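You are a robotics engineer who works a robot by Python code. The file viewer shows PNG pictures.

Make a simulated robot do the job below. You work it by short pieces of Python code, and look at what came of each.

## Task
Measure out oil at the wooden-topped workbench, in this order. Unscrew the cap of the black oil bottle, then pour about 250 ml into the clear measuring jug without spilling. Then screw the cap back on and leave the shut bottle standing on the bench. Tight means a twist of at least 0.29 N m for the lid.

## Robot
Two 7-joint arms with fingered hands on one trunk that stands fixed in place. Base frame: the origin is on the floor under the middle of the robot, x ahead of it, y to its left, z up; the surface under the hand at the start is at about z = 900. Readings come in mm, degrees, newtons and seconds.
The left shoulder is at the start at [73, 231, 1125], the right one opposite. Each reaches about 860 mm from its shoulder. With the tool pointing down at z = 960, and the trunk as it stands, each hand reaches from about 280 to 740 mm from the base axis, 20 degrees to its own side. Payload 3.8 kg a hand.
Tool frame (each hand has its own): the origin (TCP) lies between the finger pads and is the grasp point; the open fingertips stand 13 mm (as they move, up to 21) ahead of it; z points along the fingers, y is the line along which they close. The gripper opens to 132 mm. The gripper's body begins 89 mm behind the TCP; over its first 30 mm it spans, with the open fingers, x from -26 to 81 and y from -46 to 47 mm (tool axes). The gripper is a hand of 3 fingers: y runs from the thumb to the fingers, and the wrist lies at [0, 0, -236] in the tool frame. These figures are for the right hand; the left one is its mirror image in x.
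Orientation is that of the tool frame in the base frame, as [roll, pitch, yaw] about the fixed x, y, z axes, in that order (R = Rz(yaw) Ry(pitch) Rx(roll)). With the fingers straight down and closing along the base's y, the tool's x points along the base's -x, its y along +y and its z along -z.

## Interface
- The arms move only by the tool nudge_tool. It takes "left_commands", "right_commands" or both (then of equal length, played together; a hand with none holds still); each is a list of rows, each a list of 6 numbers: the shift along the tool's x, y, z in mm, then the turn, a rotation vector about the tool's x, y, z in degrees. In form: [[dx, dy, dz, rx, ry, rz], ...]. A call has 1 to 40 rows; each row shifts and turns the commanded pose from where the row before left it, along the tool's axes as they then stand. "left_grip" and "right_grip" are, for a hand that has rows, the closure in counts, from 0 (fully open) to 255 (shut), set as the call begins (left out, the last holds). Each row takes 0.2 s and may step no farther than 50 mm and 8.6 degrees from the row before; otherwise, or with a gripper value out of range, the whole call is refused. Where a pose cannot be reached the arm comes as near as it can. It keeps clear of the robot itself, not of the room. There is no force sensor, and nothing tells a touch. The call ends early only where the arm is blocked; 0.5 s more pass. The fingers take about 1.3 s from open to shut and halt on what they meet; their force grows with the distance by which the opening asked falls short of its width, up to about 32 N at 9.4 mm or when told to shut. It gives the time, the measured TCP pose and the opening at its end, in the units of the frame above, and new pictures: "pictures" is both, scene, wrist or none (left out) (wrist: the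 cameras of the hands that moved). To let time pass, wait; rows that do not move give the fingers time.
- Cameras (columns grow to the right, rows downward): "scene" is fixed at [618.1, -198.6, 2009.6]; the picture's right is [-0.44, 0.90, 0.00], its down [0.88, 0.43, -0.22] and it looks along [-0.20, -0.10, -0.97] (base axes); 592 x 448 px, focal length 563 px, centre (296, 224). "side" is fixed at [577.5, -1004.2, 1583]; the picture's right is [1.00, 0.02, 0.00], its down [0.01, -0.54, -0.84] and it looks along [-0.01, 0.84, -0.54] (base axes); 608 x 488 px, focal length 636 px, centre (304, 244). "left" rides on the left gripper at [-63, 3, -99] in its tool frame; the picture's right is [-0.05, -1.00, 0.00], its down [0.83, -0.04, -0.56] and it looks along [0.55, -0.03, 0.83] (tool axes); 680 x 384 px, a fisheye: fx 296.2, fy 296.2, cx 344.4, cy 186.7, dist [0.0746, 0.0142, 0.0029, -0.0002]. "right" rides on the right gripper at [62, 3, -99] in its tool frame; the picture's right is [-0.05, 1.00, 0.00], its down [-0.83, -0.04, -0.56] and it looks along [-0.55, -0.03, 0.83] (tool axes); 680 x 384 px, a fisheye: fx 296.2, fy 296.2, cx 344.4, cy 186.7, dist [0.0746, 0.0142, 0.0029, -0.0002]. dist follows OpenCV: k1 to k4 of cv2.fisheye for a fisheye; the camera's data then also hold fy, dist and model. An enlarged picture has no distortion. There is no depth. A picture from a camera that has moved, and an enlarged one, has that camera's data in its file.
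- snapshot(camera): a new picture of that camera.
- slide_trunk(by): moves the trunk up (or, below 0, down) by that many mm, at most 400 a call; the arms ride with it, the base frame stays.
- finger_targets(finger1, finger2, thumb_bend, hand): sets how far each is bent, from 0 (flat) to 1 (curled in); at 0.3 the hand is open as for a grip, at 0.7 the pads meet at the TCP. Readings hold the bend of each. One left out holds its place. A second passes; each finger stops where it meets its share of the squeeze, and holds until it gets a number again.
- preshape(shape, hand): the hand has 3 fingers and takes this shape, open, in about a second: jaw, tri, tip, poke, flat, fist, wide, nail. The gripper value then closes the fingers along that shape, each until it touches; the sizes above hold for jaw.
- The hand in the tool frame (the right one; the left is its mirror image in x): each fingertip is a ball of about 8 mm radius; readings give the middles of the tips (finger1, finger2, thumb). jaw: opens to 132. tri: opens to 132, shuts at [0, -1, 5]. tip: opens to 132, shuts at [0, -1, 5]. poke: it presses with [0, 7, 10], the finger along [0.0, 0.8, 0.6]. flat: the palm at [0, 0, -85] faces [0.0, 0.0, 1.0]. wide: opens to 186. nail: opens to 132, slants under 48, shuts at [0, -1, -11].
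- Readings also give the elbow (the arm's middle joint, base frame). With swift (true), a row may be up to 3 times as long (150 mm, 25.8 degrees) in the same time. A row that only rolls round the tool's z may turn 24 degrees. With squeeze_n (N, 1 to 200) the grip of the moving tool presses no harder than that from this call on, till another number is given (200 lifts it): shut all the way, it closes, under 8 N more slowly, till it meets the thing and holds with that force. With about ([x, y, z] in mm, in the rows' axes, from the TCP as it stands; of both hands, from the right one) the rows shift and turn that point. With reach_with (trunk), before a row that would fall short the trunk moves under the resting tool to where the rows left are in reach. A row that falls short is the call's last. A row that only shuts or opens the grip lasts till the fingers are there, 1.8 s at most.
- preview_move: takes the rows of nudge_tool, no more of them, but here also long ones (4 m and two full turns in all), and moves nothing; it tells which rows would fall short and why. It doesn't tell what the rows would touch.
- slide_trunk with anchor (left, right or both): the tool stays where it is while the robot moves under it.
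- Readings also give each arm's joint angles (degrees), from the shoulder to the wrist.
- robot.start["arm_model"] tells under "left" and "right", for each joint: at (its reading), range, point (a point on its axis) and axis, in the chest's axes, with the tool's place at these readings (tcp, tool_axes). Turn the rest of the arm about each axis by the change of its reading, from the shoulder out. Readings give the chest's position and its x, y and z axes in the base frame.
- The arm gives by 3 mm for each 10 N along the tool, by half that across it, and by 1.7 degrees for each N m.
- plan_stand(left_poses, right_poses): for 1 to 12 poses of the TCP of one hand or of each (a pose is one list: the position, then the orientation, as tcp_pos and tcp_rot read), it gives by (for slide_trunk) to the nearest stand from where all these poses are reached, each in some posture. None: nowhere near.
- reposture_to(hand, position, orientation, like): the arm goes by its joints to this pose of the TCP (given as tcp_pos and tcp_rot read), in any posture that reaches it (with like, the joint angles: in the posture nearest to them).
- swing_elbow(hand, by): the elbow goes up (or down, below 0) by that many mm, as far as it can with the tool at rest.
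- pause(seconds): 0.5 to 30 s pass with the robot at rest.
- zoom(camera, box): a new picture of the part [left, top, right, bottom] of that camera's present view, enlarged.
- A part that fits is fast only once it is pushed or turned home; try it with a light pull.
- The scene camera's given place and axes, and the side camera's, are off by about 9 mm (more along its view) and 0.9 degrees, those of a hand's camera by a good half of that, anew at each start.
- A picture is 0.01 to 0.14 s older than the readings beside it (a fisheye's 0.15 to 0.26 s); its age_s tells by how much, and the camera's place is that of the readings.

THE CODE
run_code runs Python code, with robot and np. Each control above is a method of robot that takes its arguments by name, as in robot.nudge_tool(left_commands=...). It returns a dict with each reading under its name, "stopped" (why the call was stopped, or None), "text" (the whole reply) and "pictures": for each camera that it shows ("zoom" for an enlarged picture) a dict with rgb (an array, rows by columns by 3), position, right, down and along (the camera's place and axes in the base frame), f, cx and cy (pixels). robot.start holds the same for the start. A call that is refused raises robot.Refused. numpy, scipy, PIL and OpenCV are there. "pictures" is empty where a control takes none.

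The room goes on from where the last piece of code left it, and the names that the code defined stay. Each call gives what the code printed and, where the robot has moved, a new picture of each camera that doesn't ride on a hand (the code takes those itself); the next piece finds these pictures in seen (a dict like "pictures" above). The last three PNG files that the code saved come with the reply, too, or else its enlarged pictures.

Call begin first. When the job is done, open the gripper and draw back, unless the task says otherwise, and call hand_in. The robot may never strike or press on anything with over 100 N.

Request:
begin()

```text
The code runs in /workdir/runs/start0.
time_s: 0.0
left_tcp_pos: [303.0, 0.7, 1283.5]
left_tcp_rot: [-180.0, 0.0, 179.9]
left_finger_gap: 131.7
left_shape: jaw
left_bend: [0.3, 0.3, 0.3]
left_fingertips: [[-12.0, 75.1, 5.4], [11.9, 73.7, 5.2], [0.2, -75.3, 4.4]]
left_joint angles: [161.0, 43.7, -68.8, 80.3, -41.3, 115.2, -1.2]
left_elbow: [279.8, 259.5, 1370.2]
right_tcp_pos: [361.8, -484.6, 1243.2]
right_tcp_rot: [180.0, -0.1, -179.9]
right_finger_gap: 132.0
right_shape: jaw
right_bend: [0.3, 0.3, 0.3]
right_fingertips: [[11.1, 73.2, 4.4], [-12.1, 74.0, 4.8], [-0.4, -74.4, 3.7]]
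right_joint angles: [153.5, 26.4, 80.9, 76.9, 52.2, 115.2, 4.5]
right_elbow: [315.6, -228.5, 1339.6]
trunk travel left (down, up): [-400.0, 82.0]
chest position: [33.7, 0.2, 1101.2]
chest axes: [[0.9148, 0.0, -0.4039], [0.0, 1.0, 0.0], [0.4039, 0.0, 0.9148]]
at 0 s; pictures: scene, side
```

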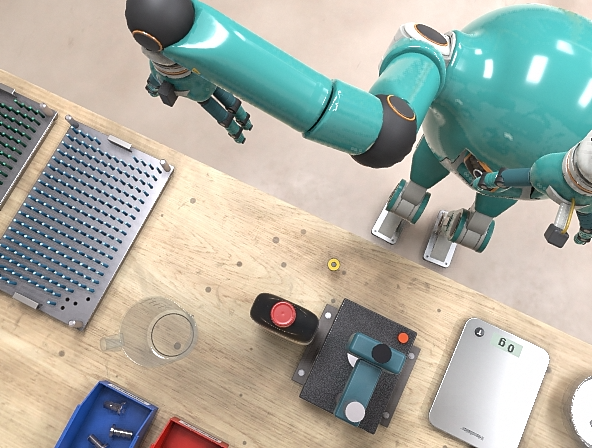

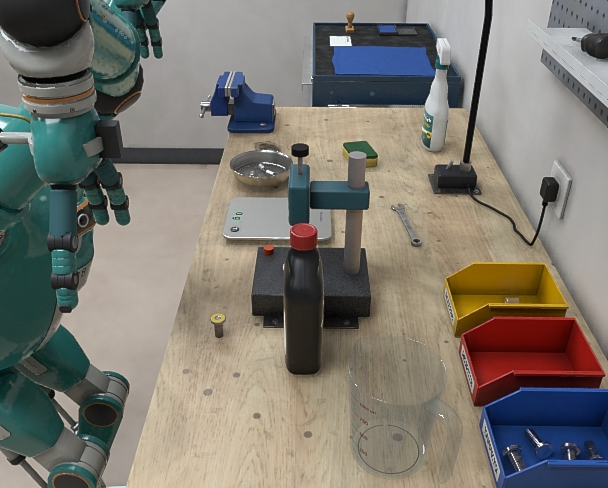

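```python
import json
print({k:v for k,v in robot.start.items() if k not in ('pictures','text')})
for c,p in robot.start['pictures'].items():
    print(c,{k:v for k,v in p.items() if k!='rgb'})
z1=robot.zoom(camera='side',box=[250,210,480,488])
z2=robot.zoom(camera='scene',box=[80,240,360,400])
print({k:v for k,v in z1['pictures']['zoom'].items() if k!='rgb'}, z1['pictures']['zoom']['rgb'].shape)
print(z1['text'])
```

```text
{'stopped': None, 'time_s': 0.0, 'left_tcp_pos': [303.0, 0.7, 1283.5], 'left_tcp_rot': [-180.0, 0.0, 179.9], 'left_finger_gap': 131.7, 'left_shape': 'jaw', 'left_bend': [0.3, 0.3, 0.3], 'left_fingertips': [[-12.0, 75.1, 5.4], [11.9, 73.7, 5.2], [0.2, -75.3, 4.4]], 'left_joint angles': [161.0, 43.7, -68.8, 80.3, -41.3, 115.2, -1.2], 'left_elbow': [279.8, 259.5, 1370.2], 'right_tcp_pos': [361.8, -484.6, 1243.2], 'right_tcp_rot': [180.0, -0.1, -179.9], 'right_finger_gap': 132.0, 'right_shape': 'jaw', 'right_bend': [0.3, 0.3, 0.3], 'right_fingertips': [[11.1, 73.2, 4.4], [-12.1, 74.0, 4.8], [-0.4, -74.4, 3.7]], 'right_joint angles': [153.5, 26.4, 80.9, 76.9, 52.2, 115.2, 4.5], 'right_elbow': [315.6, -228.5, 1339.6], 'trunk travel left (down, up)': [-400.0, 82.0], 'chest position': [33.7, 0.2, 1101.2], 'chest axes': [[0.9148, 0.0, -0.4039], [0.0, 1.0, 0.0], [0.4039, 0.0, 0.9148]], 'arm_model': {'left': {'at': [160.96, 43.7, -68.8, 80.29, -41.29, 115.16, -1.23], 'range': [[-66.0, 170.0], [-23.0, 147.0], [-147.0, 147.0], [2.0, 144.0], [-164.0, 164.0], [-115.0, 115.0], [-172.0, 172.0]], 'point': [[20.0, 173.9, 0.0], [26.7, 231.2, 37.9], [54.9, 248.2, 128.8], [114.7, 260.0, 348.1], [109.5, 183.7, 412.2], [78.4, 0.6, 492.5], [100.6, 0.6, 442.2]], 'axis': [[0.0, -0.9553, -0.2955], [-0.9453, -0.0964, 0.3116], [-0.2919, -0.1764, -0.94], [0.934, -0.2644, -0.2404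], [0.1539, 0.9048, -0.3971], [0.9146, 0.0217, 0.4038], [-0.4039, 0.0003, 0.9148]], 'slides': [False, False, False, False, False, False, False], 'tcp': [173.9, 0.6, 276.3], 'tool_axes': [[-0.9148, -0.0002, -0.4039], [0.0, 1.0, -0.0003], [0.4039, -0.0003, -0.9148]]}, 'right': {'at': [153.46, 26.37, 80.86, 76.87, 52.2, 115.16, 4.5], 'range': [[-66.0, 170.0], [-23.0, 147.0], [-147.0, 147.0], [2.0, 144.0], [-164.0, 164.0], [-115.0, 115.0], [-172.0, 172.0]], 'point': [[20.0, -173.9, 0.0], [29.1, -231.5, 36.9], [71.8, -221.0, 123.1], [165.0, -224.7, 330.7], [169.0, -301.1, 394.6], [147.4, -483.7, 479.2], [169.6, -483.7, 428.8]], 'axis': [[0.0, -0.9553, 0.2955], [0.8946, -0.132, -0.4269], [0.4411, 0.1085, 0.8909], [0.8719, -0.2869, -0.3968], [-0.1068, -0.9023, 0.4177], [0.912, 0.0784, 0.4027], [0.4039, 0.0, -0.9148]], 'slides': [False, False, False, False, False, False, False], 'tcp': [242.8, -483.7, 262.9], 'tool_axes': [[-0.9148, 0.0, -0.4039], [0.0, 1.0, 0.0], [0.4039, 0.0, -0.9148]]}}}
scene {'position': array([ 618.1, -198.6, 2009.6]), 'right': array([-0.4365,  0.8997,  0.    ]), 'down': array([ 0.8769,  0.4254, -0.2237]), 'along': array([-0.2012, -0.0976, -0.9747]), 'f': 563.2, 'cx': 296.0, 'cy': 224.0, 'age_s': 0.029}
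right {'position': array([ 298.2, -480.9, 1343.4]), 'right': array([5.230e-02, 9.987e-01, 1.000e-04]), 'down': array([ 0.8306, -0.0437,  0.5552]), 'along': array([ 0.5544, -0.029 , -0.8317]), 'f': 296.2, 'cx': 344.4, 'cy': 186.7, 'fy': 296.2, 'dist': array([ 0.0746,  0.0142,  0.0029, -0.0002]), 'model': 'fisheye', 'age_s': 0.182}
left {'position': array([ 367.4,    4.3, 1382.3]), 'right': array([ 0.0532, -0.9985,  0.    ]), 'down': array([-0.8297, -0.0442,  0.5565]), 'along': array([-0.5557, -0.0297, -0.8308]), 'f': 296.2, 'cx': 344.4, 'cy': 186.7, 'fy': 296.2, 'dist': array([ 0.0746,  0.0142,  0.0029, -0.0002]), 'model': 'fisheye', 'age_s': 0.228}
side {'position': array([  577.5, -1004.2,  1583. ]), 'right': array([0.9999, 0.0153, 0.    ]), 'down': array([ 0.0083, -0.5405, -0.8413]), 'along': array([-0.0129,  0.8412, -0.5405]), 'f': 635.6, 'cx': 304.0, 'cy': 244.0, 'age_s': 0.047}
{'position': array([  577.5, -1004.2,  1583. ]), 'right': array([0.9999, 0.0153, 0.    ]), 'down': array([ 0.0083, -0.5405, -0.8413]), 'along': array([-0.0129,  0.8412, -0.5405]), 'f': 1115.8, 'cx': 196.9, 'cy': 59.7, 'age_s': 0.047} (488, 608, 3)
1.76 times; it has an f, cx and cy of its own
at 0 s; pictures: 002_zoom.png, 003_zoom.png
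```

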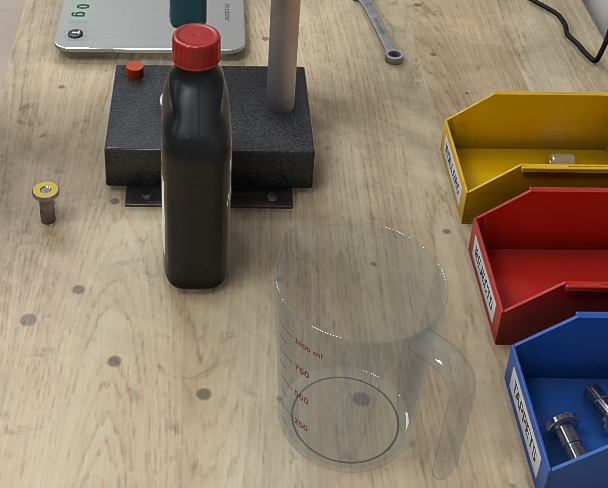

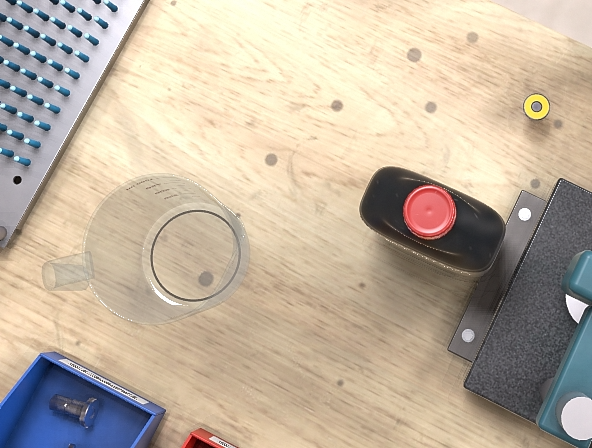

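```python
import numpy as np, cv2
from PIL import Image
from scipy.spatial.transform import Rotation as Rot
np.set_printoptions(precision=2,suppress=True)
def ray(p,u,v):
    if p.get('model')=='fisheye':
        K=np.array([[p['f'],0,p['cx']],[0,p['fy'],p['cy']],[0,0,1.]])
        q=cv2.fisheye.undistortPoints(np.array([[[u,v]]],float),K,np.array(p['dist'],float))[0,0]
        x,y=q
    else:
        x=(u-p['cx'])/p['f']; y=(v-p['cy'])/p['f']
    d=np.array(p['along'])+x*np.array(p['right'])+y*np.array(p['down'])
    return np.array(p['position'],float), d/np.linalg.norm(d)
def onz(p,u,v,z):
    o,d=ray(p,u,v); return o+d*(z-o[2])/d[2]
def tri(*obs):
    A=np.zeros((3,3));b=np.zeros(3);R=[]
    for p,u,v in obs:
        o,d=ray(p,u,v);M=np.eye(3)-np.outer(d,d);A+=M;b+=M@o;R.append((o,M))
    X=np.linalg.solve(A,b)
    return X,[round(float(np.linalg.norm(M@(X-o))),1) for o,M in R]
def proj(p,X):
    X=np.atleast_2d(np.array(X,float))-np.array(p['position'])
    c=np.stack([X@p['right'],X@p['down'],X@p['along']],1)
    if p.get('model')=='fisheye':
        r=np.hypot(c[:,0],c[:,1]);th=np.arctan2(r,c[:,2]);k=p['dist']
        td=th*(1+k[0]*th**2+k[1]*th**4+k[2]*th**6+k[3]*th**8)
        return np.stack([p['cx']+p['f']*td*c[:,0]/np.maximum(r,1e-9),p['cy']+p['fy']*td*c[:,1]/np.maximum(r,1e-9)],1)
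    return np.stack([p['cx']+p['f']*c[:,0]/c[:,2],p['cy']+p['f']*c[:,1]/c[:,2]],1)
def zoom(c,box): return robot.zoom(camera=c,box=box)['pictures']['zoom']
def save(p,name,scale=1):
    im=Image.fromarray(p['rgb'] if isinstance(p,dict) else p)
    if scale!=1: im=im.resize((int(im.width*scale),int(im.height*scale)),Image.LANCZOS)
    im.save(name)
zb_side=zoom('side',[250,215,360,385])
zb_top=zoom('scene',[240,280,335,355])
zj_side=zoom('side',[335,325,475,488])
```

```text
at 0 s; pictures: 004_zoom.png, 005_zoom.png, 006_zoom.png
```

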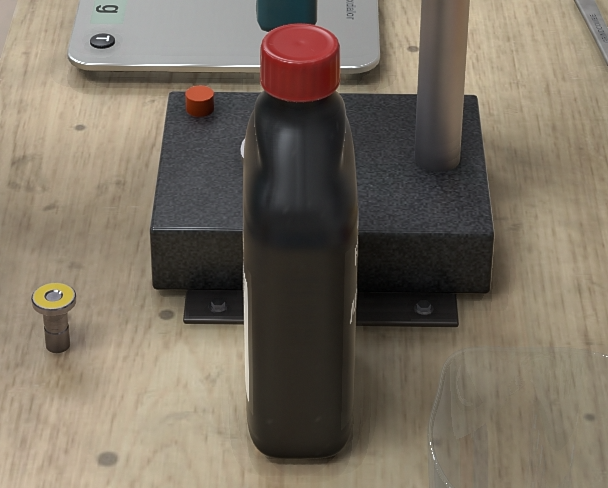

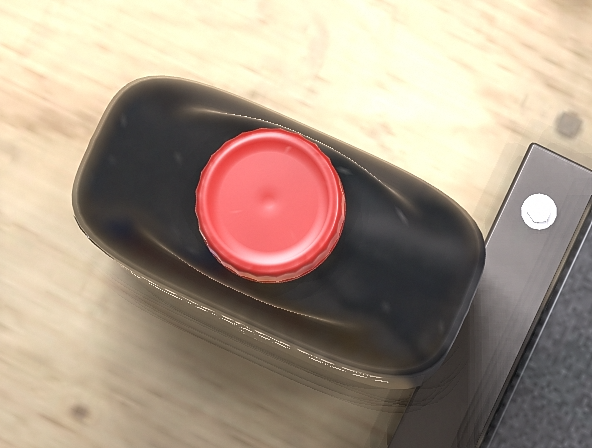

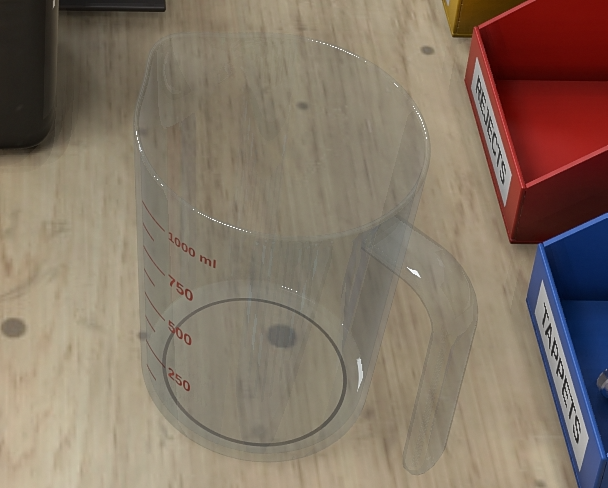

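```python
zj_top=zoom('scene',[90,285,210,380])
save(zj_top,'a.png');save(robot.start['pictures']['left'],'b.png');save(robot.start['pictures']['right'],'c.png')
```

```text
at 0 s; pictures: a.png, b.png, c.png
```

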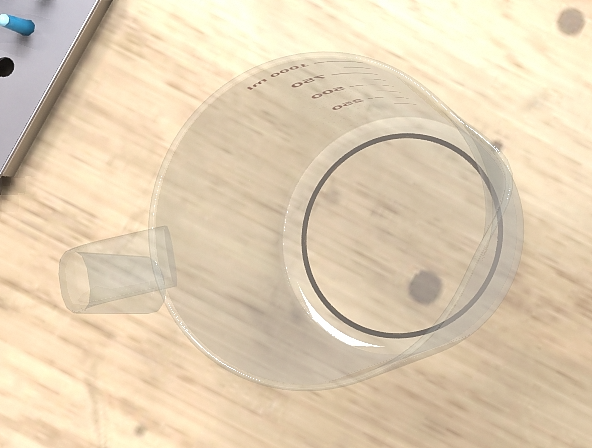

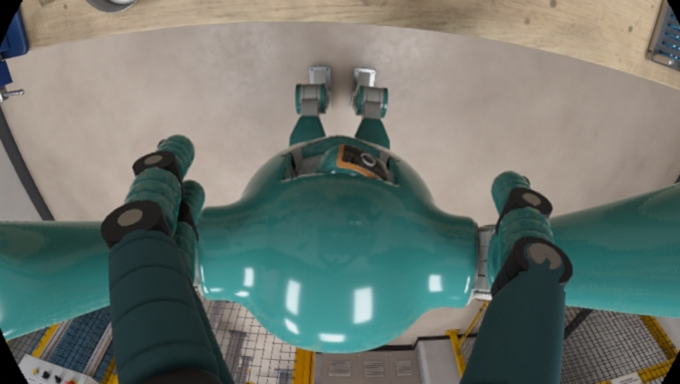

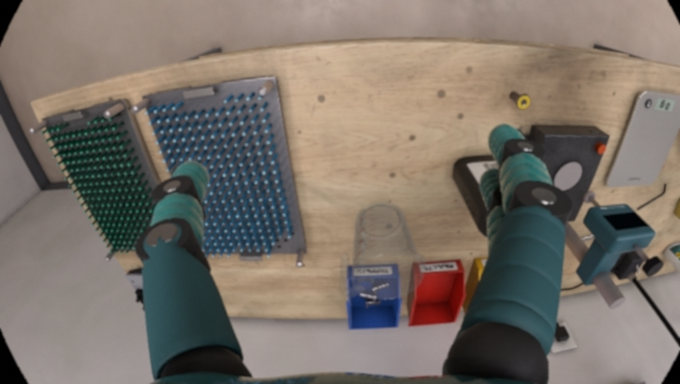

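```python
S=robot.start['pictures']; sc=S['scene']; sd=S['side']
print('cap top',tri((zb_side,301,43),(zb_top,268,202)))
print('yellow',tri((zb_side,54,295),(z2['pictures']['zoom'],537,106)))
print('jug ring',tri((zj_side,254,371),(zj_top,402,236)))
print('spot in jug',tri((zj_side,282,336),(zj_top,425,287)))
zz1=z1['pictures']['zoom'];zz2=z2['pictures']['zoom']
print('spot',tri((zz1,203,394),(zz2,271,159)))
print('spot',tri((zz1,114,361),(zz2,336,105)))
print('spot',tri((zz1,28,320),(zz2,414,55)))
print('spot',tri((zz1,78,289),(zz2,431,107)))
print('bolt',tri((zb_side,218,306),(zz2,525,214)))
print('bolt',tri((zb_side,423,307),(zz2,468,336)))
print('button',tri((sd,268,248),(sc,403,338)))
print('column top',tri((sd,357,156),(sc,355,411)))
print('knob top',tri((sd,300,148),(sc,381,353)))
for uv in [(73,205),(150,77),(480,230),(415,378),(485,260),(110,260)]:
    print(uv,onz(zb_top,*uv,1060))
print('cap dia',np.linalg.norm(onz(zb_top,196,205,1130)-onz(zb_top,346,205,1130)))
print('bottle bottom',onz(zb_side,250,440,900),onz(zb_side,352,440,900),onz(zb_side,300,460,900))
print('bench edge',onz(sc,200,155,900),onz(sc,560,335,900),onz(sd,128,486,900),onz(sd,226,130,900))
```

```text
cap top (array([ 569.36, -243.44, 1117.33]), [3.6, 3.6])
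yellow (array([ 430.14, -205.98,  926.37]), [4.2, 4.2])
jug ring (array([ 687.46, -430.66,  887.  ]), [5.0, 5.0])
spot in jug (array([ 701.67, -411.88,  888.5 ]), [4.7, 4.7])
spot (array([ 578.  , -409.7 ,  889.17]), [4.8, 4.8])
spot (array([ 505.74, -378.19,  890.25]), [4.9, 4.9])
spot (array([ 429.72, -333.4 ,  889.08]), [5.0, 5.0])
spot (array([ 467.96, -296.37,  889.36]), [4.9, 4.9])
bolt (array([ 520.51, -173.24,  892.52]), [4.6, 4.6])
bolt (array([ 641.61, -172.99,  893.36]), [5.3, 5.3])
button (array([502.02, -32.83, 949.06]), [5.2, 5.2])
column top (array([ 650.42,  -86.57, 1158.85]), [3.6, 3.6])
knob top (array([ 560.61,  -87.85, 1172.19]), [3.4, 3.4])
(73, 205) [ 594.58 -295.01 1060.  ]
(150, 77) [ 553.29 -291.66 1060.  ]
(480, 230) [ 551.18 -189.77 1060.  ]
(415, 378) [ 595.51 -188.62 1060.  ]
(485, 260) [ 558.03 -184.98 1060.  ]
(110, 260) [ 603.59 -278.89 1060.  ]
cap dia 38.8116755653522
bottle bottom [ 539.45 -292.08  900.  ] [ 593.6  -291.25  900.  ] [ 566.23 -306.54  900.  ]
bench edge [ 343.74 -553.6   900.  ] [364.35 245.74 900.  ] [ 350.09 -503.41  900.  ] [337.17 637.12 900.  ]
at 0 s; pictures: none, as the robot has not moved
```

```python
def RPY(r): return Rot.from_euler('xyz',r,degrees=True).as_matrix()
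def toRPY(R): return [float(a) for a in Rot.from_matrix(R).as_euler('xyz',degrees=True)]
def Rz(a): return Rot.from_euler('z',a,degrees=True).as_matrix()
def side_R(yaw,pitch=0):  # right hand, camera up, fingers pointing at yaw, pitched down
    z=np.array([np.cos(np.radians(yaw))*np.cos(np.radians(pitch)),np.sin(np.radians(yaw))*np.cos(np.radians(pitch)),-np.sin(np.radians(pitch))])
    y=np.cross(z,[0,0,1.]);y/=np.linalg.norm(y);x=np.cross(y,z)
    return np.stack([x,y,z],1)
for P in [(570,-243),(500,-260),(450,-280),(400,-280),(420,-130),(420,-100),(480,-150)]:
    r=robot.plan_stand(left_poses=[[P[0],P[1],1115,180,0,180]])
    print(P,r['text'][:200].replace('\n',' | '))
```

```text
(570, -243) by: None
(500, -260) by: None
(450, -280) by: None
(400, -280) by: None
(420, -130) by: 0.0
(420, -100) by: 0.0
(480, -150) by: None
at 0 s; pictures: scene, side
```

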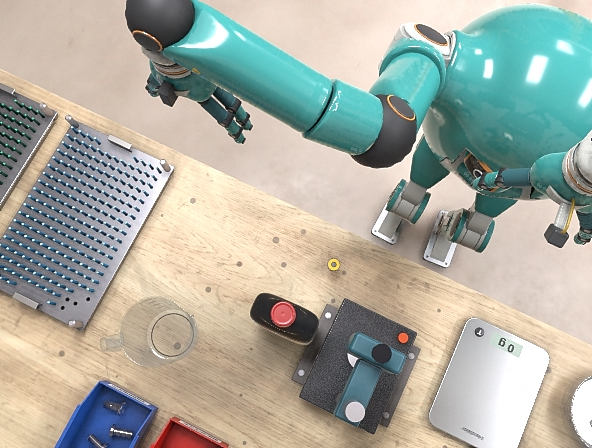

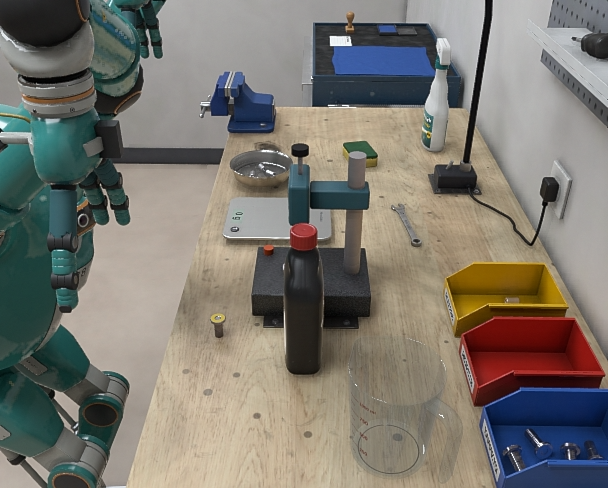

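```python
from scipy.optimize import least_squares
AM=robot.start['arm_model']
st=dict(robot.start)
cmd={h:(np.array(st[h+'_tcp_pos'],float),RPY(st[h+'_tcp_rot'])) for h in ('left','right')}
def upd(r):
    global st
    for k,v in r.items():
        if k not in ('pictures',): st[k]=v
    return r
def meas(h): return np.array(st[h+'_tcp_pos'],float),RPY(st[h+'_tcp_rot'])
def show(hs=('left','right')):
    print('t',st['time_s'],'stopped',st['stopped'],'chest',st['chest position'],st['chest axes'][0])
    for h in hs:
        print(h,st[h+'_tcp_pos'],st[h+'_tcp_rot'],'gap',st[h+'_finger_gap'],'bend',st[h+'_bend'],'\n   q',st[h+'_joint angles'],'elbow',st[h+'_elbow'])
def fk(h,q,cp=None,ca=None):
    m=AM[h];cp=np.array(st['chest position'] if cp is None else cp);C=np.array(st['chest axes'] if ca is None else ca).T
    R=np.eye(3);t=np.zeros(3);pts=[]
    for i in range(7):
        p=np.array(m['point'][i]);a=np.array(m['axis'][i]);pts.append(cp+C@(R@p+t))
        Ri=Rot.from_rotvec(a/np.linalg.norm(a)*np.radians(q[i]-m['at'][i])).as_matrix()
        t=t+R@(p-Ri@p);R=R@Ri
    return cp+C@(R@np.array(m['tcp'])+t),C@R@np.array(m['tool_axes']).T,np.array(pts)
def ik(h,P,R,q0,cp=None,ca=None,marg=2):
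    rg=np.array(AM[h]['range'])+[marg,-marg];q0=np.clip(q0,rg[:,0]+.01,rg[:,1]-.01)
    def f(q):
        p,r,_=fk(h,q,cp,ca)
        return np.r_[p-P,Rot.from_matrix(r.T@R).as_rotvec()*300,(q-q0)*0.005]
    s=least_squares(f,q0,bounds=(rg[:,0],rg[:,1]))
    return s.x,np.linalg.norm(s.fun[:6])
for h in ('left','right'): print(fk(h,st[h+'_joint angles']))
r=upd(robot.slide_trunk(by=80));show();print(r['text'])
```

```text
(array([ 304.23,    0.94, 1283.87]), array([[-1., -0.,  0.],
       [-0.,  1.,  0.],
       [-0.,  0., -1.]]), array([[  52.  ,  174.1 , 1093.12],
       [  73.42,  231.4 , 1125.1 ],
       [ 135.89,  248.39, 1196.9 ],
       [ 279.05,  260.18, 1373.46],
       [ 300.12,  183.87, 1434.21],
       [ 303.99,    0.77, 1520.22],
       [ 304.03,    0.81, 1465.24]]))
(array([ 361.87, -483.36, 1243.51]), array([[-1.,  0.,  0.],
       [ 0.,  1.,  0.],
       [-0.,  0., -1.]]), array([[  52.  , -173.7 , 1093.12],
       [  75.22, -231.3 , 1123.21],
       [ 149.05, -220.84, 1184.88],
       [ 318.06, -224.64, 1337.26],
       [ 347.47, -301.12, 1394.02],
       [ 361.79, -483.83, 1479.92],
       [ 361.78, -483.72, 1424.84]]))
t 2.1 stopped None chest [-14.7, -0.8, 1180.2] [0.9902, 0.0, -0.1399]
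left [306.0, 1.2, 1362.9] [-179.9, 0.0, 179.9] gap 131.7 bend [0.3, 0.3, 0.3] 
   q [143.0, 40.1, -70.1, 73.4, -45.2, 115.0, -10.9] elbow [236.3, 252.6, 1453.4]
right [363.1, -484.0, 1322.1] [180.0, -0.2, -179.9] gap 132.0 bend [0.3, 0.3, 0.3] 
   q [136.8, 25.3, 90.4, 67.9, 55.9, 115.0, 14.9] elbow [271.3, -233.7, 1416.7]
time_s: 2.1
left_tcp_pos: [306.0, 1.2, 1362.9]
left_tcp_rot: [-179.9, 0.0, 179.9]
left_finger_gap: 131.7
left_shape: jaw
left_bend: [0.3, 0.3, 0.3]
left_fingertips: [[-12.0, 75.1, 5.4], [11.9, 73.7, 5.2], [0.2, -75.3, 4.4]]
left_joint angles: [143.0, 40.1, -70.1, 73.4, -45.2, 115.0, -10.9]
left_elbow: [236.3, 252.6, 1453.4]
right_tcp_pos: [363.1, -484.0, 1322.1]
right_tcp_rot: [180.0, -0.2, -179.9]
right_finger_gap: 132.0
right_shape: jaw
right_bend: [0.3, 0.3, 0.3]
right_fingertips: [[11.1, 73.2, 4.4], [-12.1, 74.0, 4.8], [-0.4, -74.4, 3.7]]
right_joint angles: [136.8, 25.3, 90.4, 67.9, 55.9, 115.0, 14.9]
right_elbow: [271.3, -233.7, 1416.7]
trunk travel left (down, up): [-480.0, 2.0]
chest position: [-14.7, -0.8, 1180.2]
chest axes: [[0.9902, 0.0, -0.1399], [0.0, 1.0, 0.0], [0.1399, 0.0, 0.9902]]
at 2 s; pictures: scene, side
```

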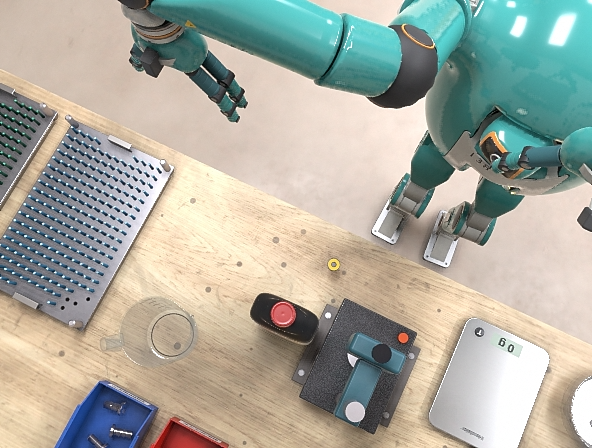

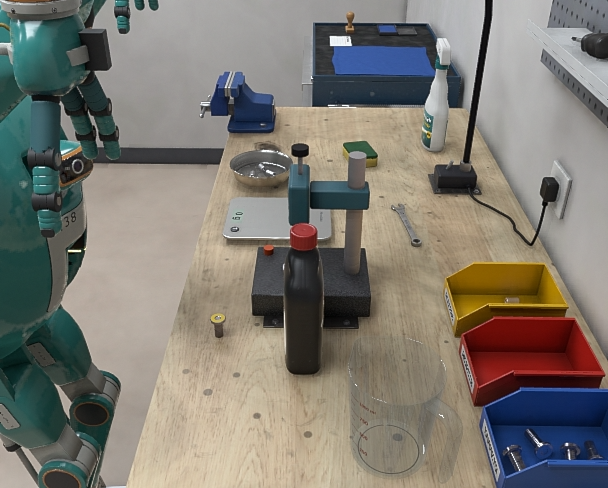

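```python
def rows_to(P0,R0,P1,R1,step=30,ang=6,n=None,ease=False):
    P0=np.array(P0,float);P1=np.array(P1,float)
    rv=Rot.from_matrix(R0.T@R1).as_rotvec()
    if n is None: n=max(1,int(np.ceil(max(np.linalg.norm(P1-P0)/step,np.degrees(np.linalg.norm(rv))/ang)*(1.5 if ease else 1))))
    s=np.linspace(0,1,n+1)
    if ease: s=3*s**2-2*s**3
    poses=[(P0+(P1-P0)*a,R0@Rot.from_rotvec(rv*a).as_matrix()) for a in s]
    return rows_of(poses)
def rows_of(poses):
    rows=[]
    for (Pa,Ra),(Pb,Rb) in zip(poses[:-1],poses[1:]):
        rows.append([float(x) for x in np.r_[Ra.T@(Pb-Pa),np.degrees(Rot.from_matrix(Ra.T@Rb).as_rotvec())]])
    return rows
rng=np.random.default_rng(0)
def sols(h,P,R,n=25):
    out=[];rg=np.array(AM[h]['range'])
    for i in range(n):
        q,e=ik(h,np.array(P,float),R,rng.uniform(rg[:,0],rg[:,1]))
        if e<1: out.append((q,fk(h,q)[2][3]))
    out.sort(key=lambda a:a[1][2])
    return out
for name,P,R in [('pick',(570,-243,1020),side_R(5)),('work',(420,-110,1020),side_R(35))]:
    print(name)
    for q,e in sols('right',P,R)[::2]: print('  ',q.round(0),e.round(0))
P0,R0=meas('right')
r=robot.preview_move(right_commands=rows_to(P0,R0,(440,-300,1120),side_R(5)));print(r['text']);print(r.keys())
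```

```text
pick
   [  17.   -5.   12.  120. -162.   40. -110.] [  84. -218.  863.]
   [  17.   -5.   13.  120. -162.   40. -111.] [  85. -214.  863.]
   [ 23. -21.  27. 121.  27. -48.  45.] [ 102. -131.  887.]
   [  23.  -21.   27.  121. -153.   48. -135.] [ 102. -131.  887.]
   [ 16.  28. -10. 120. -10. -37. 127.] [  90. -384.  897.]
   [ 19.  38. -17. 120. 162.  40. -36.] [ 102. -428.  928.]
   [ 27.  55. -33. 121. -27. -48. 170.] [ 134. -484.  998.]
   [ 30.  58. -38. 121. 151.  50.  -5.] [ 142. -493. 1016.]
   [  81.   72. -105.  122.  -32.  -72. -144.] [ 237. -485. 1196.]
work
   [ -2.  10.  -5. 139.  44. -43.  65.] [ -20. -300.  860.]
   [ -1.  15.  -7. 139.  42. -40.  70.] [ -17. -322.  864.]
   [  -0.   22.  -11.  139. -145.   34.  -99.] [  -9. -361.  876.]
   [   3.   35.  -18.  140. -162.   28.  -74.] [  13. -422.  907.]
   [   3.   35.  -18.  140. -162.   28.  -74.] [  13. -422.  907.]
   [ 18.  61. -40. 140. -31. -32. 170.] [  88. -511. 1011.]
   [ 50.  74. -78. 141. 130.  50.  21.] [ 169. -522. 1118.]
   [  78.   73. -112.  141.  -55.  -65. -146.] [ 226. -494. 1186.]
   [  88.   69. -124.  141.  125.   71.   39.] [ 249. -474. 1212.]
   [  96.   65. -133.  141.  -55.  -77. -137.] [ 269. -450. 1234.]
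right hand would fall short: row 27, 28, 29, 30 (row 27: joint 3, 4, 6 at its end (1 is at the shoulder); short by 3.0 mm and 2.0 degrees; the last pose is in reach with the trunk moved by -300.0 mm; with reach_with the robot looks for a place from which the rows are in reach)
right fingertips at the last pose, as now bent (base frame): [[451.0, -373.0, 1134.0], [451.0, -373.0, 1110.0], [437.0, -225.0, 1122.0]]
dict_keys(['stopped', 'text', 'right hand would fall short', 'right fingertips at the last pose, as now bent (base frame)', 'pictures'])
at 2 s; pictures: scene, side
```

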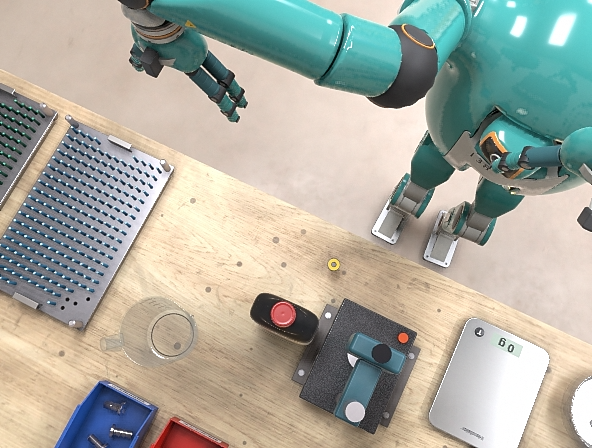

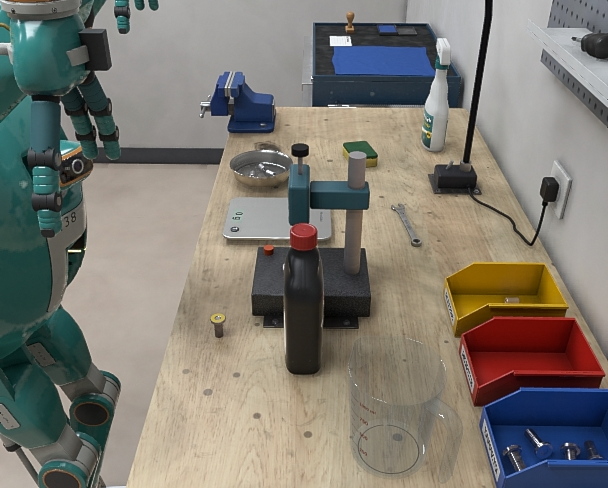

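```python
def play(h,rows,grip=None,pics=None,**kw):
    out=None
    for i in range(0,len(rows),40):
        a={h+'_commands':rows[i:i+40]}
        if grip is not None: a[h+'_grip']=grip
        if pics and i+40>=len(rows): a['pictures']=pics
        a.update(kw)
        out=upd(robot.nudge_tool(**a))
        if out['stopped']: print('STOPPED',out['stopped']);break
    return out
def goto(h,P,R=None,check=True,step=30,ang=6,ease=False,**kw):
    P0,R0=meas(h)
    if R is None: R=R0
    rows=rows_to(P0,R0,P,R,step,ang,ease=ease)
    if check:
        pv=robot.preview_move(**{h+'_commands':rows[:40]})
        if any('fall short' in k for k in pv.keys()): print('NOT MOVED',pv['text']);return None
    r=play(h,rows,**kw)
    p,Rm=meas(h);print(h,'at',p,'err',(p-P).round(1),np.degrees(Rot.from_matrix(Rm@R.T).as_rotvec()).round(1),'q',st[h+'_joint angles'])
    return r
def snap(c):
    r=robot.snapshot(camera=c);p=r['pictures'][c]
    if c in('left','right'): p['tcp']=meas(c)
    return p
DOWN=RPY([180,0,180])
cal=[]
cal.append(snap('right'))
goto('right',(420,-480,1200),DOWN);robot.pause(seconds=0.5);cal.append(snap('right'))
goto('right',(400,-380,1180),Rz(-20)@DOWN);robot.pause(seconds=0.5);cal.append(snap('right'))
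for i,p in enumerate(cal): save(p,f'cal{i}.png',1.5)
```

```text
right at [ 418.7 -478.5 1198.5] err [-1.3  1.5 -1.5] [-0.   0.1  0.1] q [131.8, 19.7, 108.9, 78.3, 57.3, 96.2, 20.6]
right at [ 400.1 -380.9 1183.2] err [ 0.1 -0.9  3.2] [ 0.2 -0.2 -0.2] q [142.7, 5.7, 119.5, 96.3, 52.7, 88.4, 45.6]
at 8 s; pictures: scene, side, cal0.png, cal1.png, cal2.png
```

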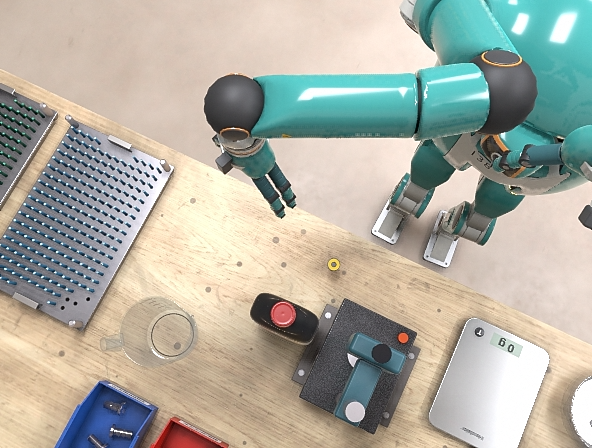

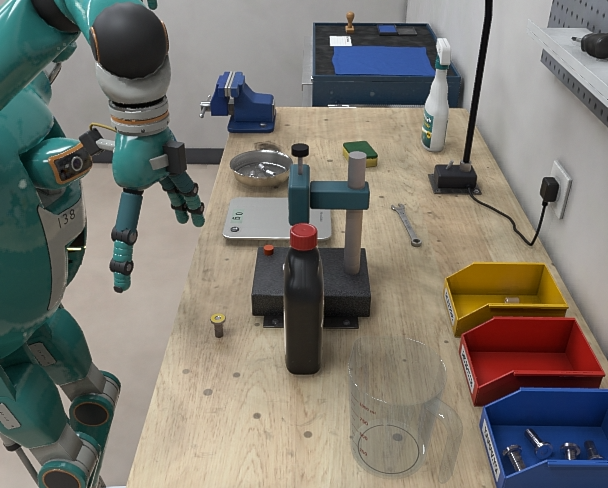

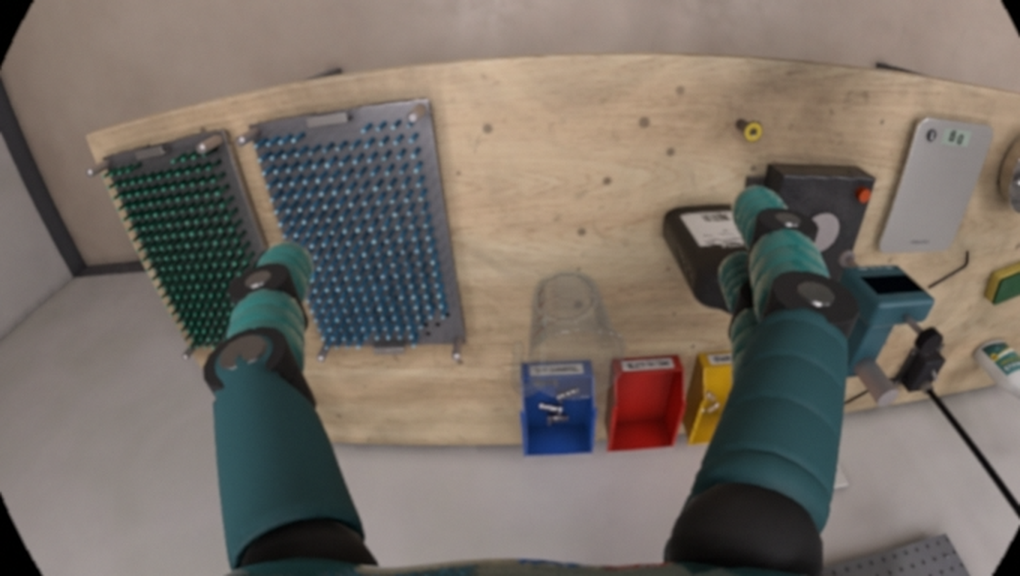

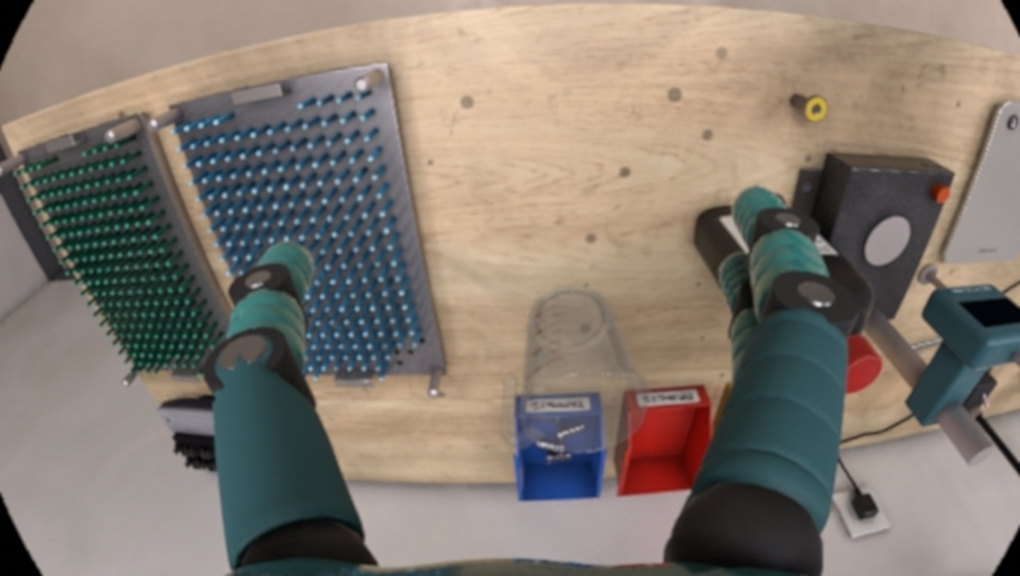

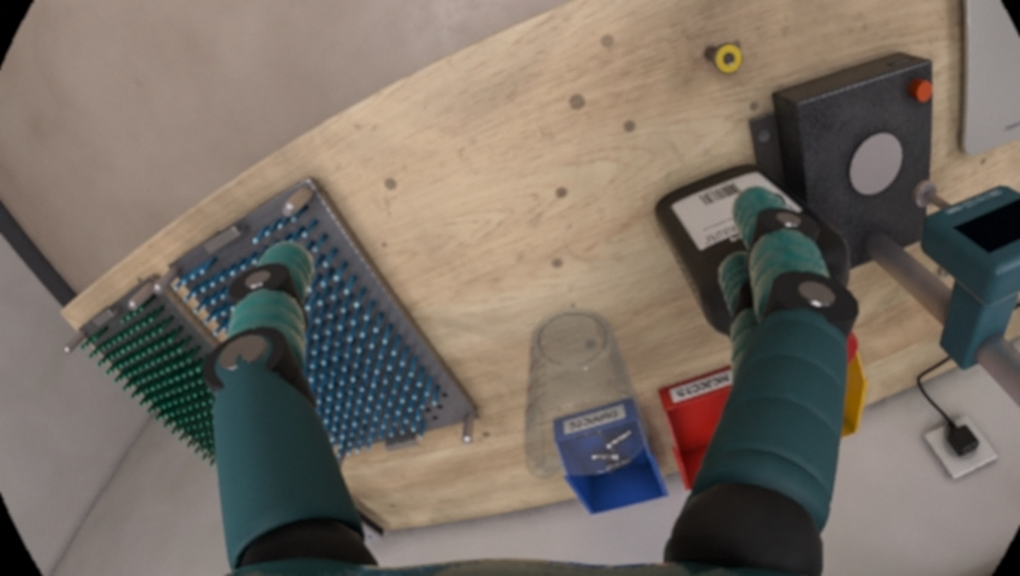

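```python
goto('right',(450,-500,1100),Rz(45)@DOWN);robot.pause(seconds=0.5);cal.append(snap('right'))
goto('right',(440,-360,1180),Rz(-70)@DOWN);robot.pause(seconds=0.5);cal.append(snap('right'))
goto('right',(440,-420,1270),Rz(-20)@DOWN)
for i,p in enumerate(cal):
    if i>2: save(p,f'cal{i}.png',1.5)
```

```text
right at [ 452.6 -499.8 1100.8] err [2.6 0.2 0.8] [-0.1  0.  -0.2] q [130.4, 26.0, 128.1, 77.4, 51.1, 78.2, -18.0]
right at [ 438.2 -361.5 1180. ] err [-1.8 -1.5  0. ] [-0.1 -0.4  0.3] q [143.0, 6.2, 124.3, 90.0, 52.7, 87.7, 102.7]
right at [ 441.1 -417.8 1269.5] err [ 1.1  2.2 -0.5] [ 0.2  0.2 -0.2] q [146.8, 22.2, 124.9, 68.2, 40.3, 97.0, 59.7]
at 20 s; pictures: scene, side, cal3.png, cal4.png
```

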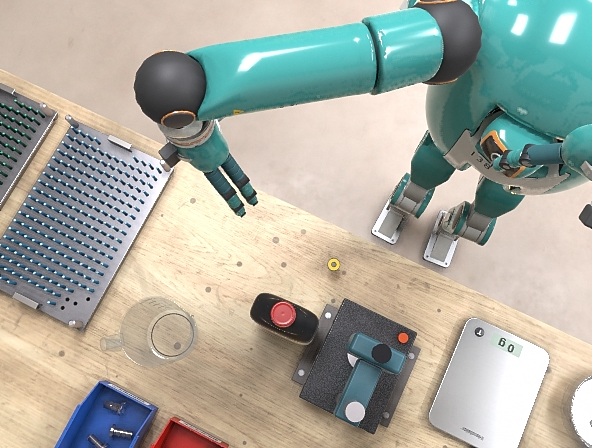

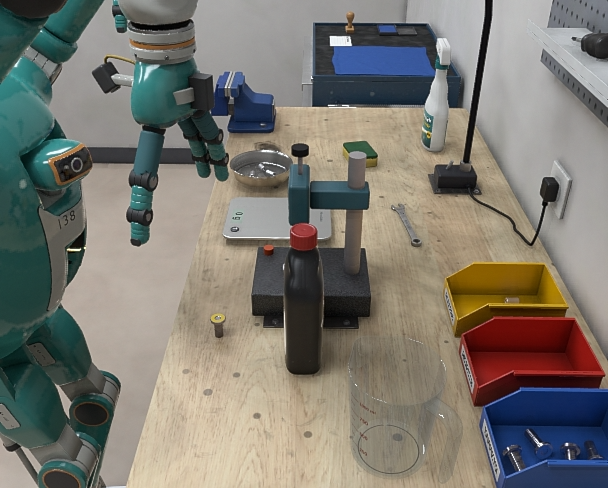

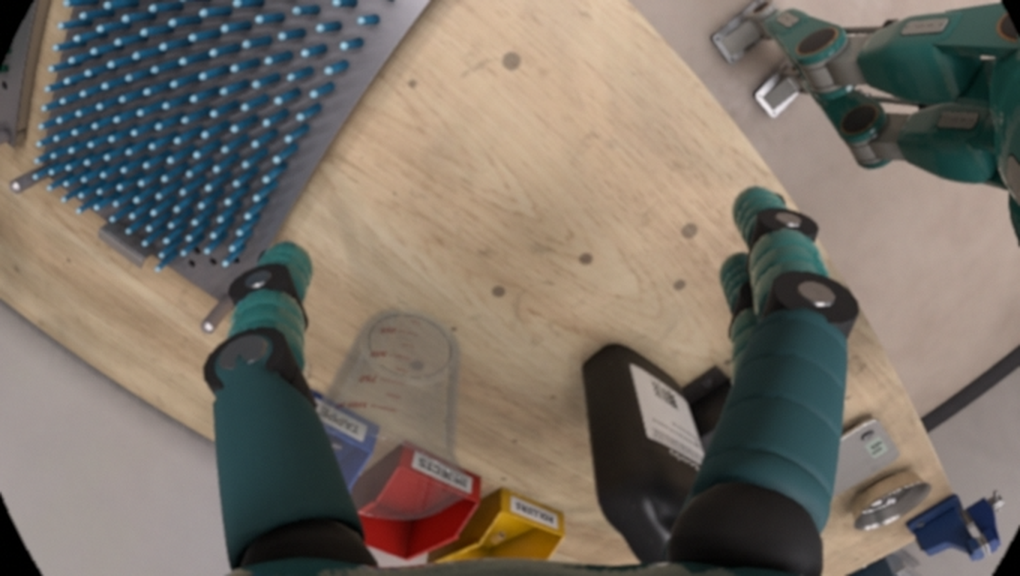

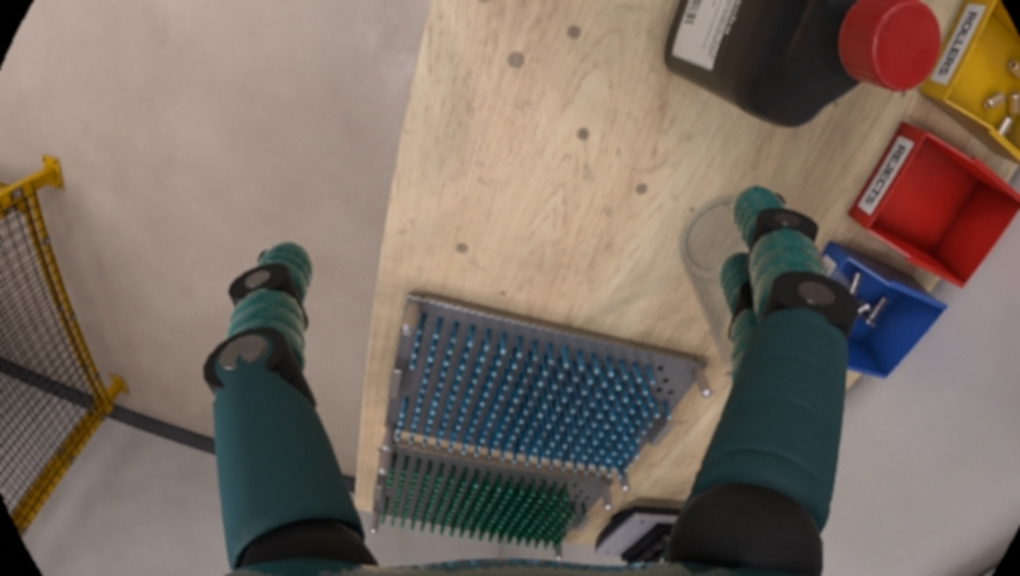

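```python
def blob(p,u,v,r=6):
    g=p['rgb'].astype(float).sum(2)
    for it in range(3):
        u0,v0=int(round(u)),int(round(v));w=g[max(v0-r,0):v0+r+1,max(u0-r,0):u0+r+1]
        bg=np.percentile(w,70);m=np.clip(bg-w-0.35*(bg-w.min()),0,None)
        yy,xx=np.mgrid[max(v0-r,0):max(v0-r,0)+w.shape[0],max(u0-r,0):max(u0-r,0)+w.shape[1]]
        u,v=(m*xx).sum()/m.sum(),(m*yy).sum()/m.sum()
    return u+.5,v+.5
# names: A(578,-410) B(506,-378) C(430,-333) D(468,-296) E(400,-290) F(430,-553) Y yellow, K cap top, O orange button
man={0:dict(A=(582,232),B=(607,181),C=(644,122),E=(680,90),F=(488,129),Y=(753,131),O=(865,195)),
1:dict(A=(591,238),B=(625,172),C=(675,94),D=(707,134),E=(721,52),F=(467,102),Y=(816,108),O=(943,193)),
2:dict(A=(557,263),B=(561,192),C=(577,102),D=(629,126),E=(607,40),F=(391,184),Y=(728,58),O=(922,91)),
3:dict(A=(499,291),B=(586,258),C=(689,231),D=(680,285),F=(512,61)),
4:dict(A=(641,188),B=(583,134),C=(516,60),D=(574,32),F=(462,247))}
obs=[]
for i,d in man.items():
    for k,(u,v) in d.items():
        u,v=u/1.5,v/1.5
        if k in 'ABCDEF': u,v=blob(cal[i],u,v)
        obs.append(('right',cal[i],k,u,v))
for k,(a,b) in dict(A=((203,394),(271,159)),B=((114,361),(336,105)),C=((28,320),(414,55)),D=((78,289),(431,107))).items():
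    obs.append(('side',zz1,k,*blob(zz1,*a,r=11)));obs.append(('scene',zz2,k,*blob(zz2,*b,r=10)))
obs.append(('scene',zz2,'E',*blob(zz2,472,37,r=10)))
obs.append(('scene',sc,'F',*blob(sc,191,201,r=5)))
obs+= [('side',zb_side,'Y',54,295.5),('scene',zz2,'Y',537,106.5),('side',zb_side,'O',200,94),('scene',sc,'O',403.5,338.5),
       ('side',zb_side,'K',301,43),('scene',zb_top,'K',268,202),('side',sd,'T',357.5,156),('scene',sc,'T',355.5,411.5),
       ('side',zj_side,'J',*blob(zj_side,282,336,r=20)),('scene',zj_top,'J',*blob(zj_top,425,287,r=24))]
corr={c:np.zeros(6) for c in('right','left','scene','side')}
def fix(p,c,x=None):
    x=corr[c] if x is None else x
    M=np.stack([p['right'],p['down'],p['along']],1).astype(float)
    q=dict(p);q['position']=np.array(p['position'])+M@x[:3]
    M=M@Rot.from_rotvec(np.radians(x[3:])).as_matrix()
    q['right'],q['down'],q['along']=M.T
    return q
def bundle(obs,cams):
    names=sorted({o[2] for o in obs})
    X0=np.array([tri(*[(o[1],o[3],o[4]) for o in obs if o[2]==n])[0] for n in names])
    def f(x):
        cs={c:x[6*i:6*i+6] for i,c in enumerate(cams)};X=x[6*len(cams):-1].reshape(-1,3);res=[]
        for c,p,n,u,v in obs:
            w=1/0.6 if c in('left','right') else 1/max(0.5,p['f']/2000)
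            if n not in 'ABCDEFJ': w*=0.5
            res+=list((proj(fix(p,c,cs[c]),X[names.index(n)])[0]-[u,v])*w)
        for c in cams:
            s=(3,0.35) if c in('left','right') else (7,0.6)
            res+=list(cs[c][:3]/s[0])+list(cs[c][3:]/s[1])
        for n in names:
            if n in 'ABCDEFJ': res.append((X[names.index(n)][2]-x[-1])/0.2)
        return np.array(res)
    s=least_squares(f,np.r_[np.zeros(6*len(cams)),X0.ravel(),900.])
    for i,c in enumerate(cams): corr[c]=s.x[6*i:6*i+6];print(c,corr[c])
    X=dict(zip(names,s.x[6*len(cams):-1].reshape(-1,3)));print(X,'table',s.x[-1],'rms',np.sqrt(np.mean(s.fun**2)),np.abs(s.fun).max())
    return X,s
LM,s=bundle(obs,['right','scene','side'])
```

```text
right [ 2.5   1.32 -2.56  0.28 -0.77  0.56]
scene [-3.73  0.06 11.22  0.38  0.09  0.47]
side [-3.9   1.12  7.68  0.06  0.38  0.15]
{'A': array([ 574.75, -413.46,  896.81]), 'B': array([ 503.85, -381.31,  896.85]), 'C': array([ 429.54, -337.21,  896.86]), 'D': array([ 467.52, -301.49,  896.84]), 'E': array([ 391.65, -294.47,  896.85]), 'F': array([ 428.18, -524.49,  896.86]), 'J': array([ 696.56, -417.37,  896.84]), 'K': array([ 567.68, -249.66, 1120.94]), 'O': array([503.61, -41.76, 956.18]), 'T': array([ 649.23,  -95.11, 1161.42]), 'Y': array([ 430.77, -212.01,  933.07])} table 896.8434199521578 rms 0.6380557406903702 2.186869033587947
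at 20 s; pictures: none, as the robot has not moved
```

```python
zt=fix(zb_top,'scene');zs=fix(zb_side,'side')
for uv in [(73,205),(90,130),(150,77),(300,126),(450,195),(485,260),(415,378),(260,332),(110,260)]:
    print(uv,onz(zt,*uv,1050))
print('cap dia',np.linalg.norm(onz(zt,196,205,1115)-onz(zt,346,205,1115)))
def ony(p,u,v,y):
    o,d=ray(p,u,v); return o+d*(y-o[1])/d[1]
print('cap side',ony(zs,300,62,-269),ony(zs,300,101,-269))
print('shoulder',ony(zs,300,250,-304),'bottom',ony(zs,300,458,-304))
jt=fix(zj_top,'scene');js=fix(zj_side,'side')
print('jug ring',tri((js,254,371),(jt,402,236)))
for z in (1040,1050,1060,1070):
    print(z,onz(js,136,140,z),onz(js,430,145,z),onz(js,300,239,z),onz(jt,150,220,z),onz(jt,320,52,z),onz(jt,305,390,z))
r=upd(robot.reposture_to(hand='right',position=[520,-420,1260],orientation=toRPY(side_R(5)),like=[50,60,-40,121,151,50,-5]));show(['right'])
```

```text
(73, 205) [ 587.58 -302.2  1050.  ]
(90, 130) [ 566.88 -307.19 1050.  ]
(150, 77) [ 546.33 -298.53 1050.  ]
(300, 126) [ 540.6  -254.44 1050.  ]
(450, 195) [ 539.92 -208.29 1050.  ]
(485, 260) [ 551.98 -191.93 1050.  ]
(415, 378) [ 589.41 -195.88 1050.  ]
(260, 332) [ 596.54 -239.93 1050.  ]
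(110, 260) [ 596.73 -286.15 1050.  ]
cap dia 39.0093553870918
cap side [ 567.56 -269.   1122.29] [ 567.59 -269.   1100.32]
shoulder [ 567.97 -304.   1037.72] bottom [ 568.13 -304.    901.1 ]
jug ring (array([ 681.76, -435.61,  895.84]), [0.4, 0.4])
1040 [ 623.25 -441.27 1040.  ] [ 740.06 -442.93 1040.  ] [ 682.19 -493.17 1040.  ] [ 707.14 -488.68 1040.  ] [ 629.01 -462.78 1040.  ] [ 734.88 -410.79 1040.  ]
1050 [ 622.33 -451.63 1050.  ] [ 736.96 -453.26 1050.  ] [ 680.17 -502.56 1050.  ] [ 706.21 -485.7  1050.  ] [ 628.89 -460.07 1050.  ] [ 733.65 -408.63 1050.  ]
1060 [ 621.4  -461.99 1060.  ] [ 733.87 -463.58 1060.  ] [ 678.15 -511.96 1060.  ] [ 705.27 -482.72 1060.  ] [ 628.77 -457.36 1060.  ] [ 732.43 -406.46 1060.  ]
1070 [ 620.48 -472.35 1070.  ] [ 730.77 -473.91 1070.  ] [ 676.13 -521.35 1070.  ] [ 704.34 -479.74 1070.  ] [ 628.65 -454.65 1070.  ] [ 731.2  -404.29 1070.  ]
solution.py:74: UserWarning: Gimbal lock detected. Setting third angle to zero since it is not possible to uniquely determine all angles.
Traceback (most recent call last):
  File "code11", line 14, in <module>
    r=upd(robot.reposture_to(hand='right',position=[520,-420,1260],orientation=toRPY(side_R(5)),like=[50,60,-40,121,151,50,-5]));show(['right'])
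          ~~~~~~~~~~~~~~~~~~^^^^^^^^^^^^^^^^^^^^^^^^^^^^^^^^^^^^^^^^^^^^^^^^^^^^^^^^^^^^^^^^^^^^^^^^^^^^^^^^^^^^^^^^^^^^^^^^^^^
Refused: it found no way there; nothing moved
at 20 s; pictures: scene, side
```

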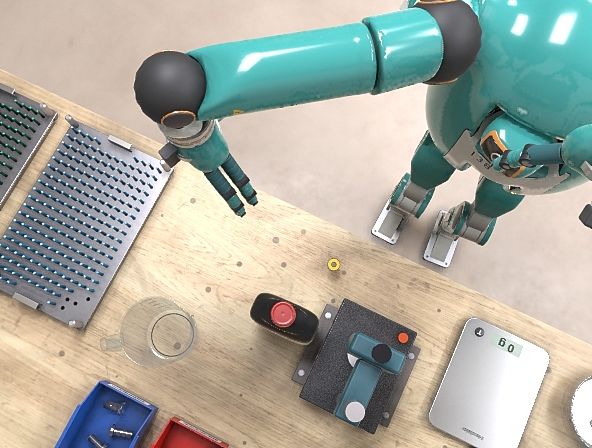

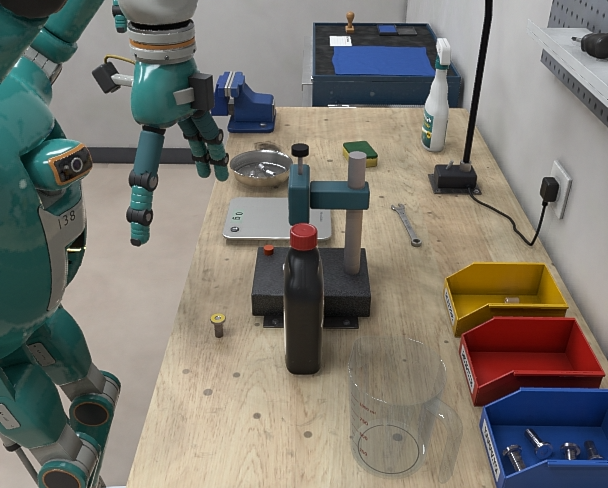

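```python
import warnings;warnings.filterwarnings('ignore')
done=False
for P,yaw in [((650,-600,1280),-15),((600,-720,1280),-30),((500,-820,1280),-45),((700,-500,1300),0),((400,-900,1280),-60)]:
    q,e=ik('right',np.array(P,float),side_R(yaw),np.array([50,50,-20,70,150,40,-20.]))
    print(P,yaw,q.round(0),round(e,1))
    try:
        r=upd(robot.reposture_to(hand='right',position=list(P),orientation=toRPY(side_R(yaw)),like=[float(a) for a in q]));done=True;break
    except robot.Refused as ex: print(ex)
show(['right'])
```

```text
(650, -600, 1280) -15 [ 136.   91. -145.   82.  162.   20.   50.] 0.9
it found no way there; nothing moved
(600, -720, 1280) -30 [ 132.   95. -145.   72.  162.   21.   50.] 17.4
t 31.0 stopped None chest [-8.8, 0.9, 1174.3] [0.9854, 0.0, -0.1705]
right [602.0, -720.2, 1279.5] [12.7, -89.8, 137.3] gap 132.1 bend [0.3, 0.3, 0.3] 
   q [-31.6, 129.6, 14.0, 69.1, -5.2, -19.8, -128.4] elbow [127.6, -495.4, 1336.0]
at 31 s; pictures: scene, side
```

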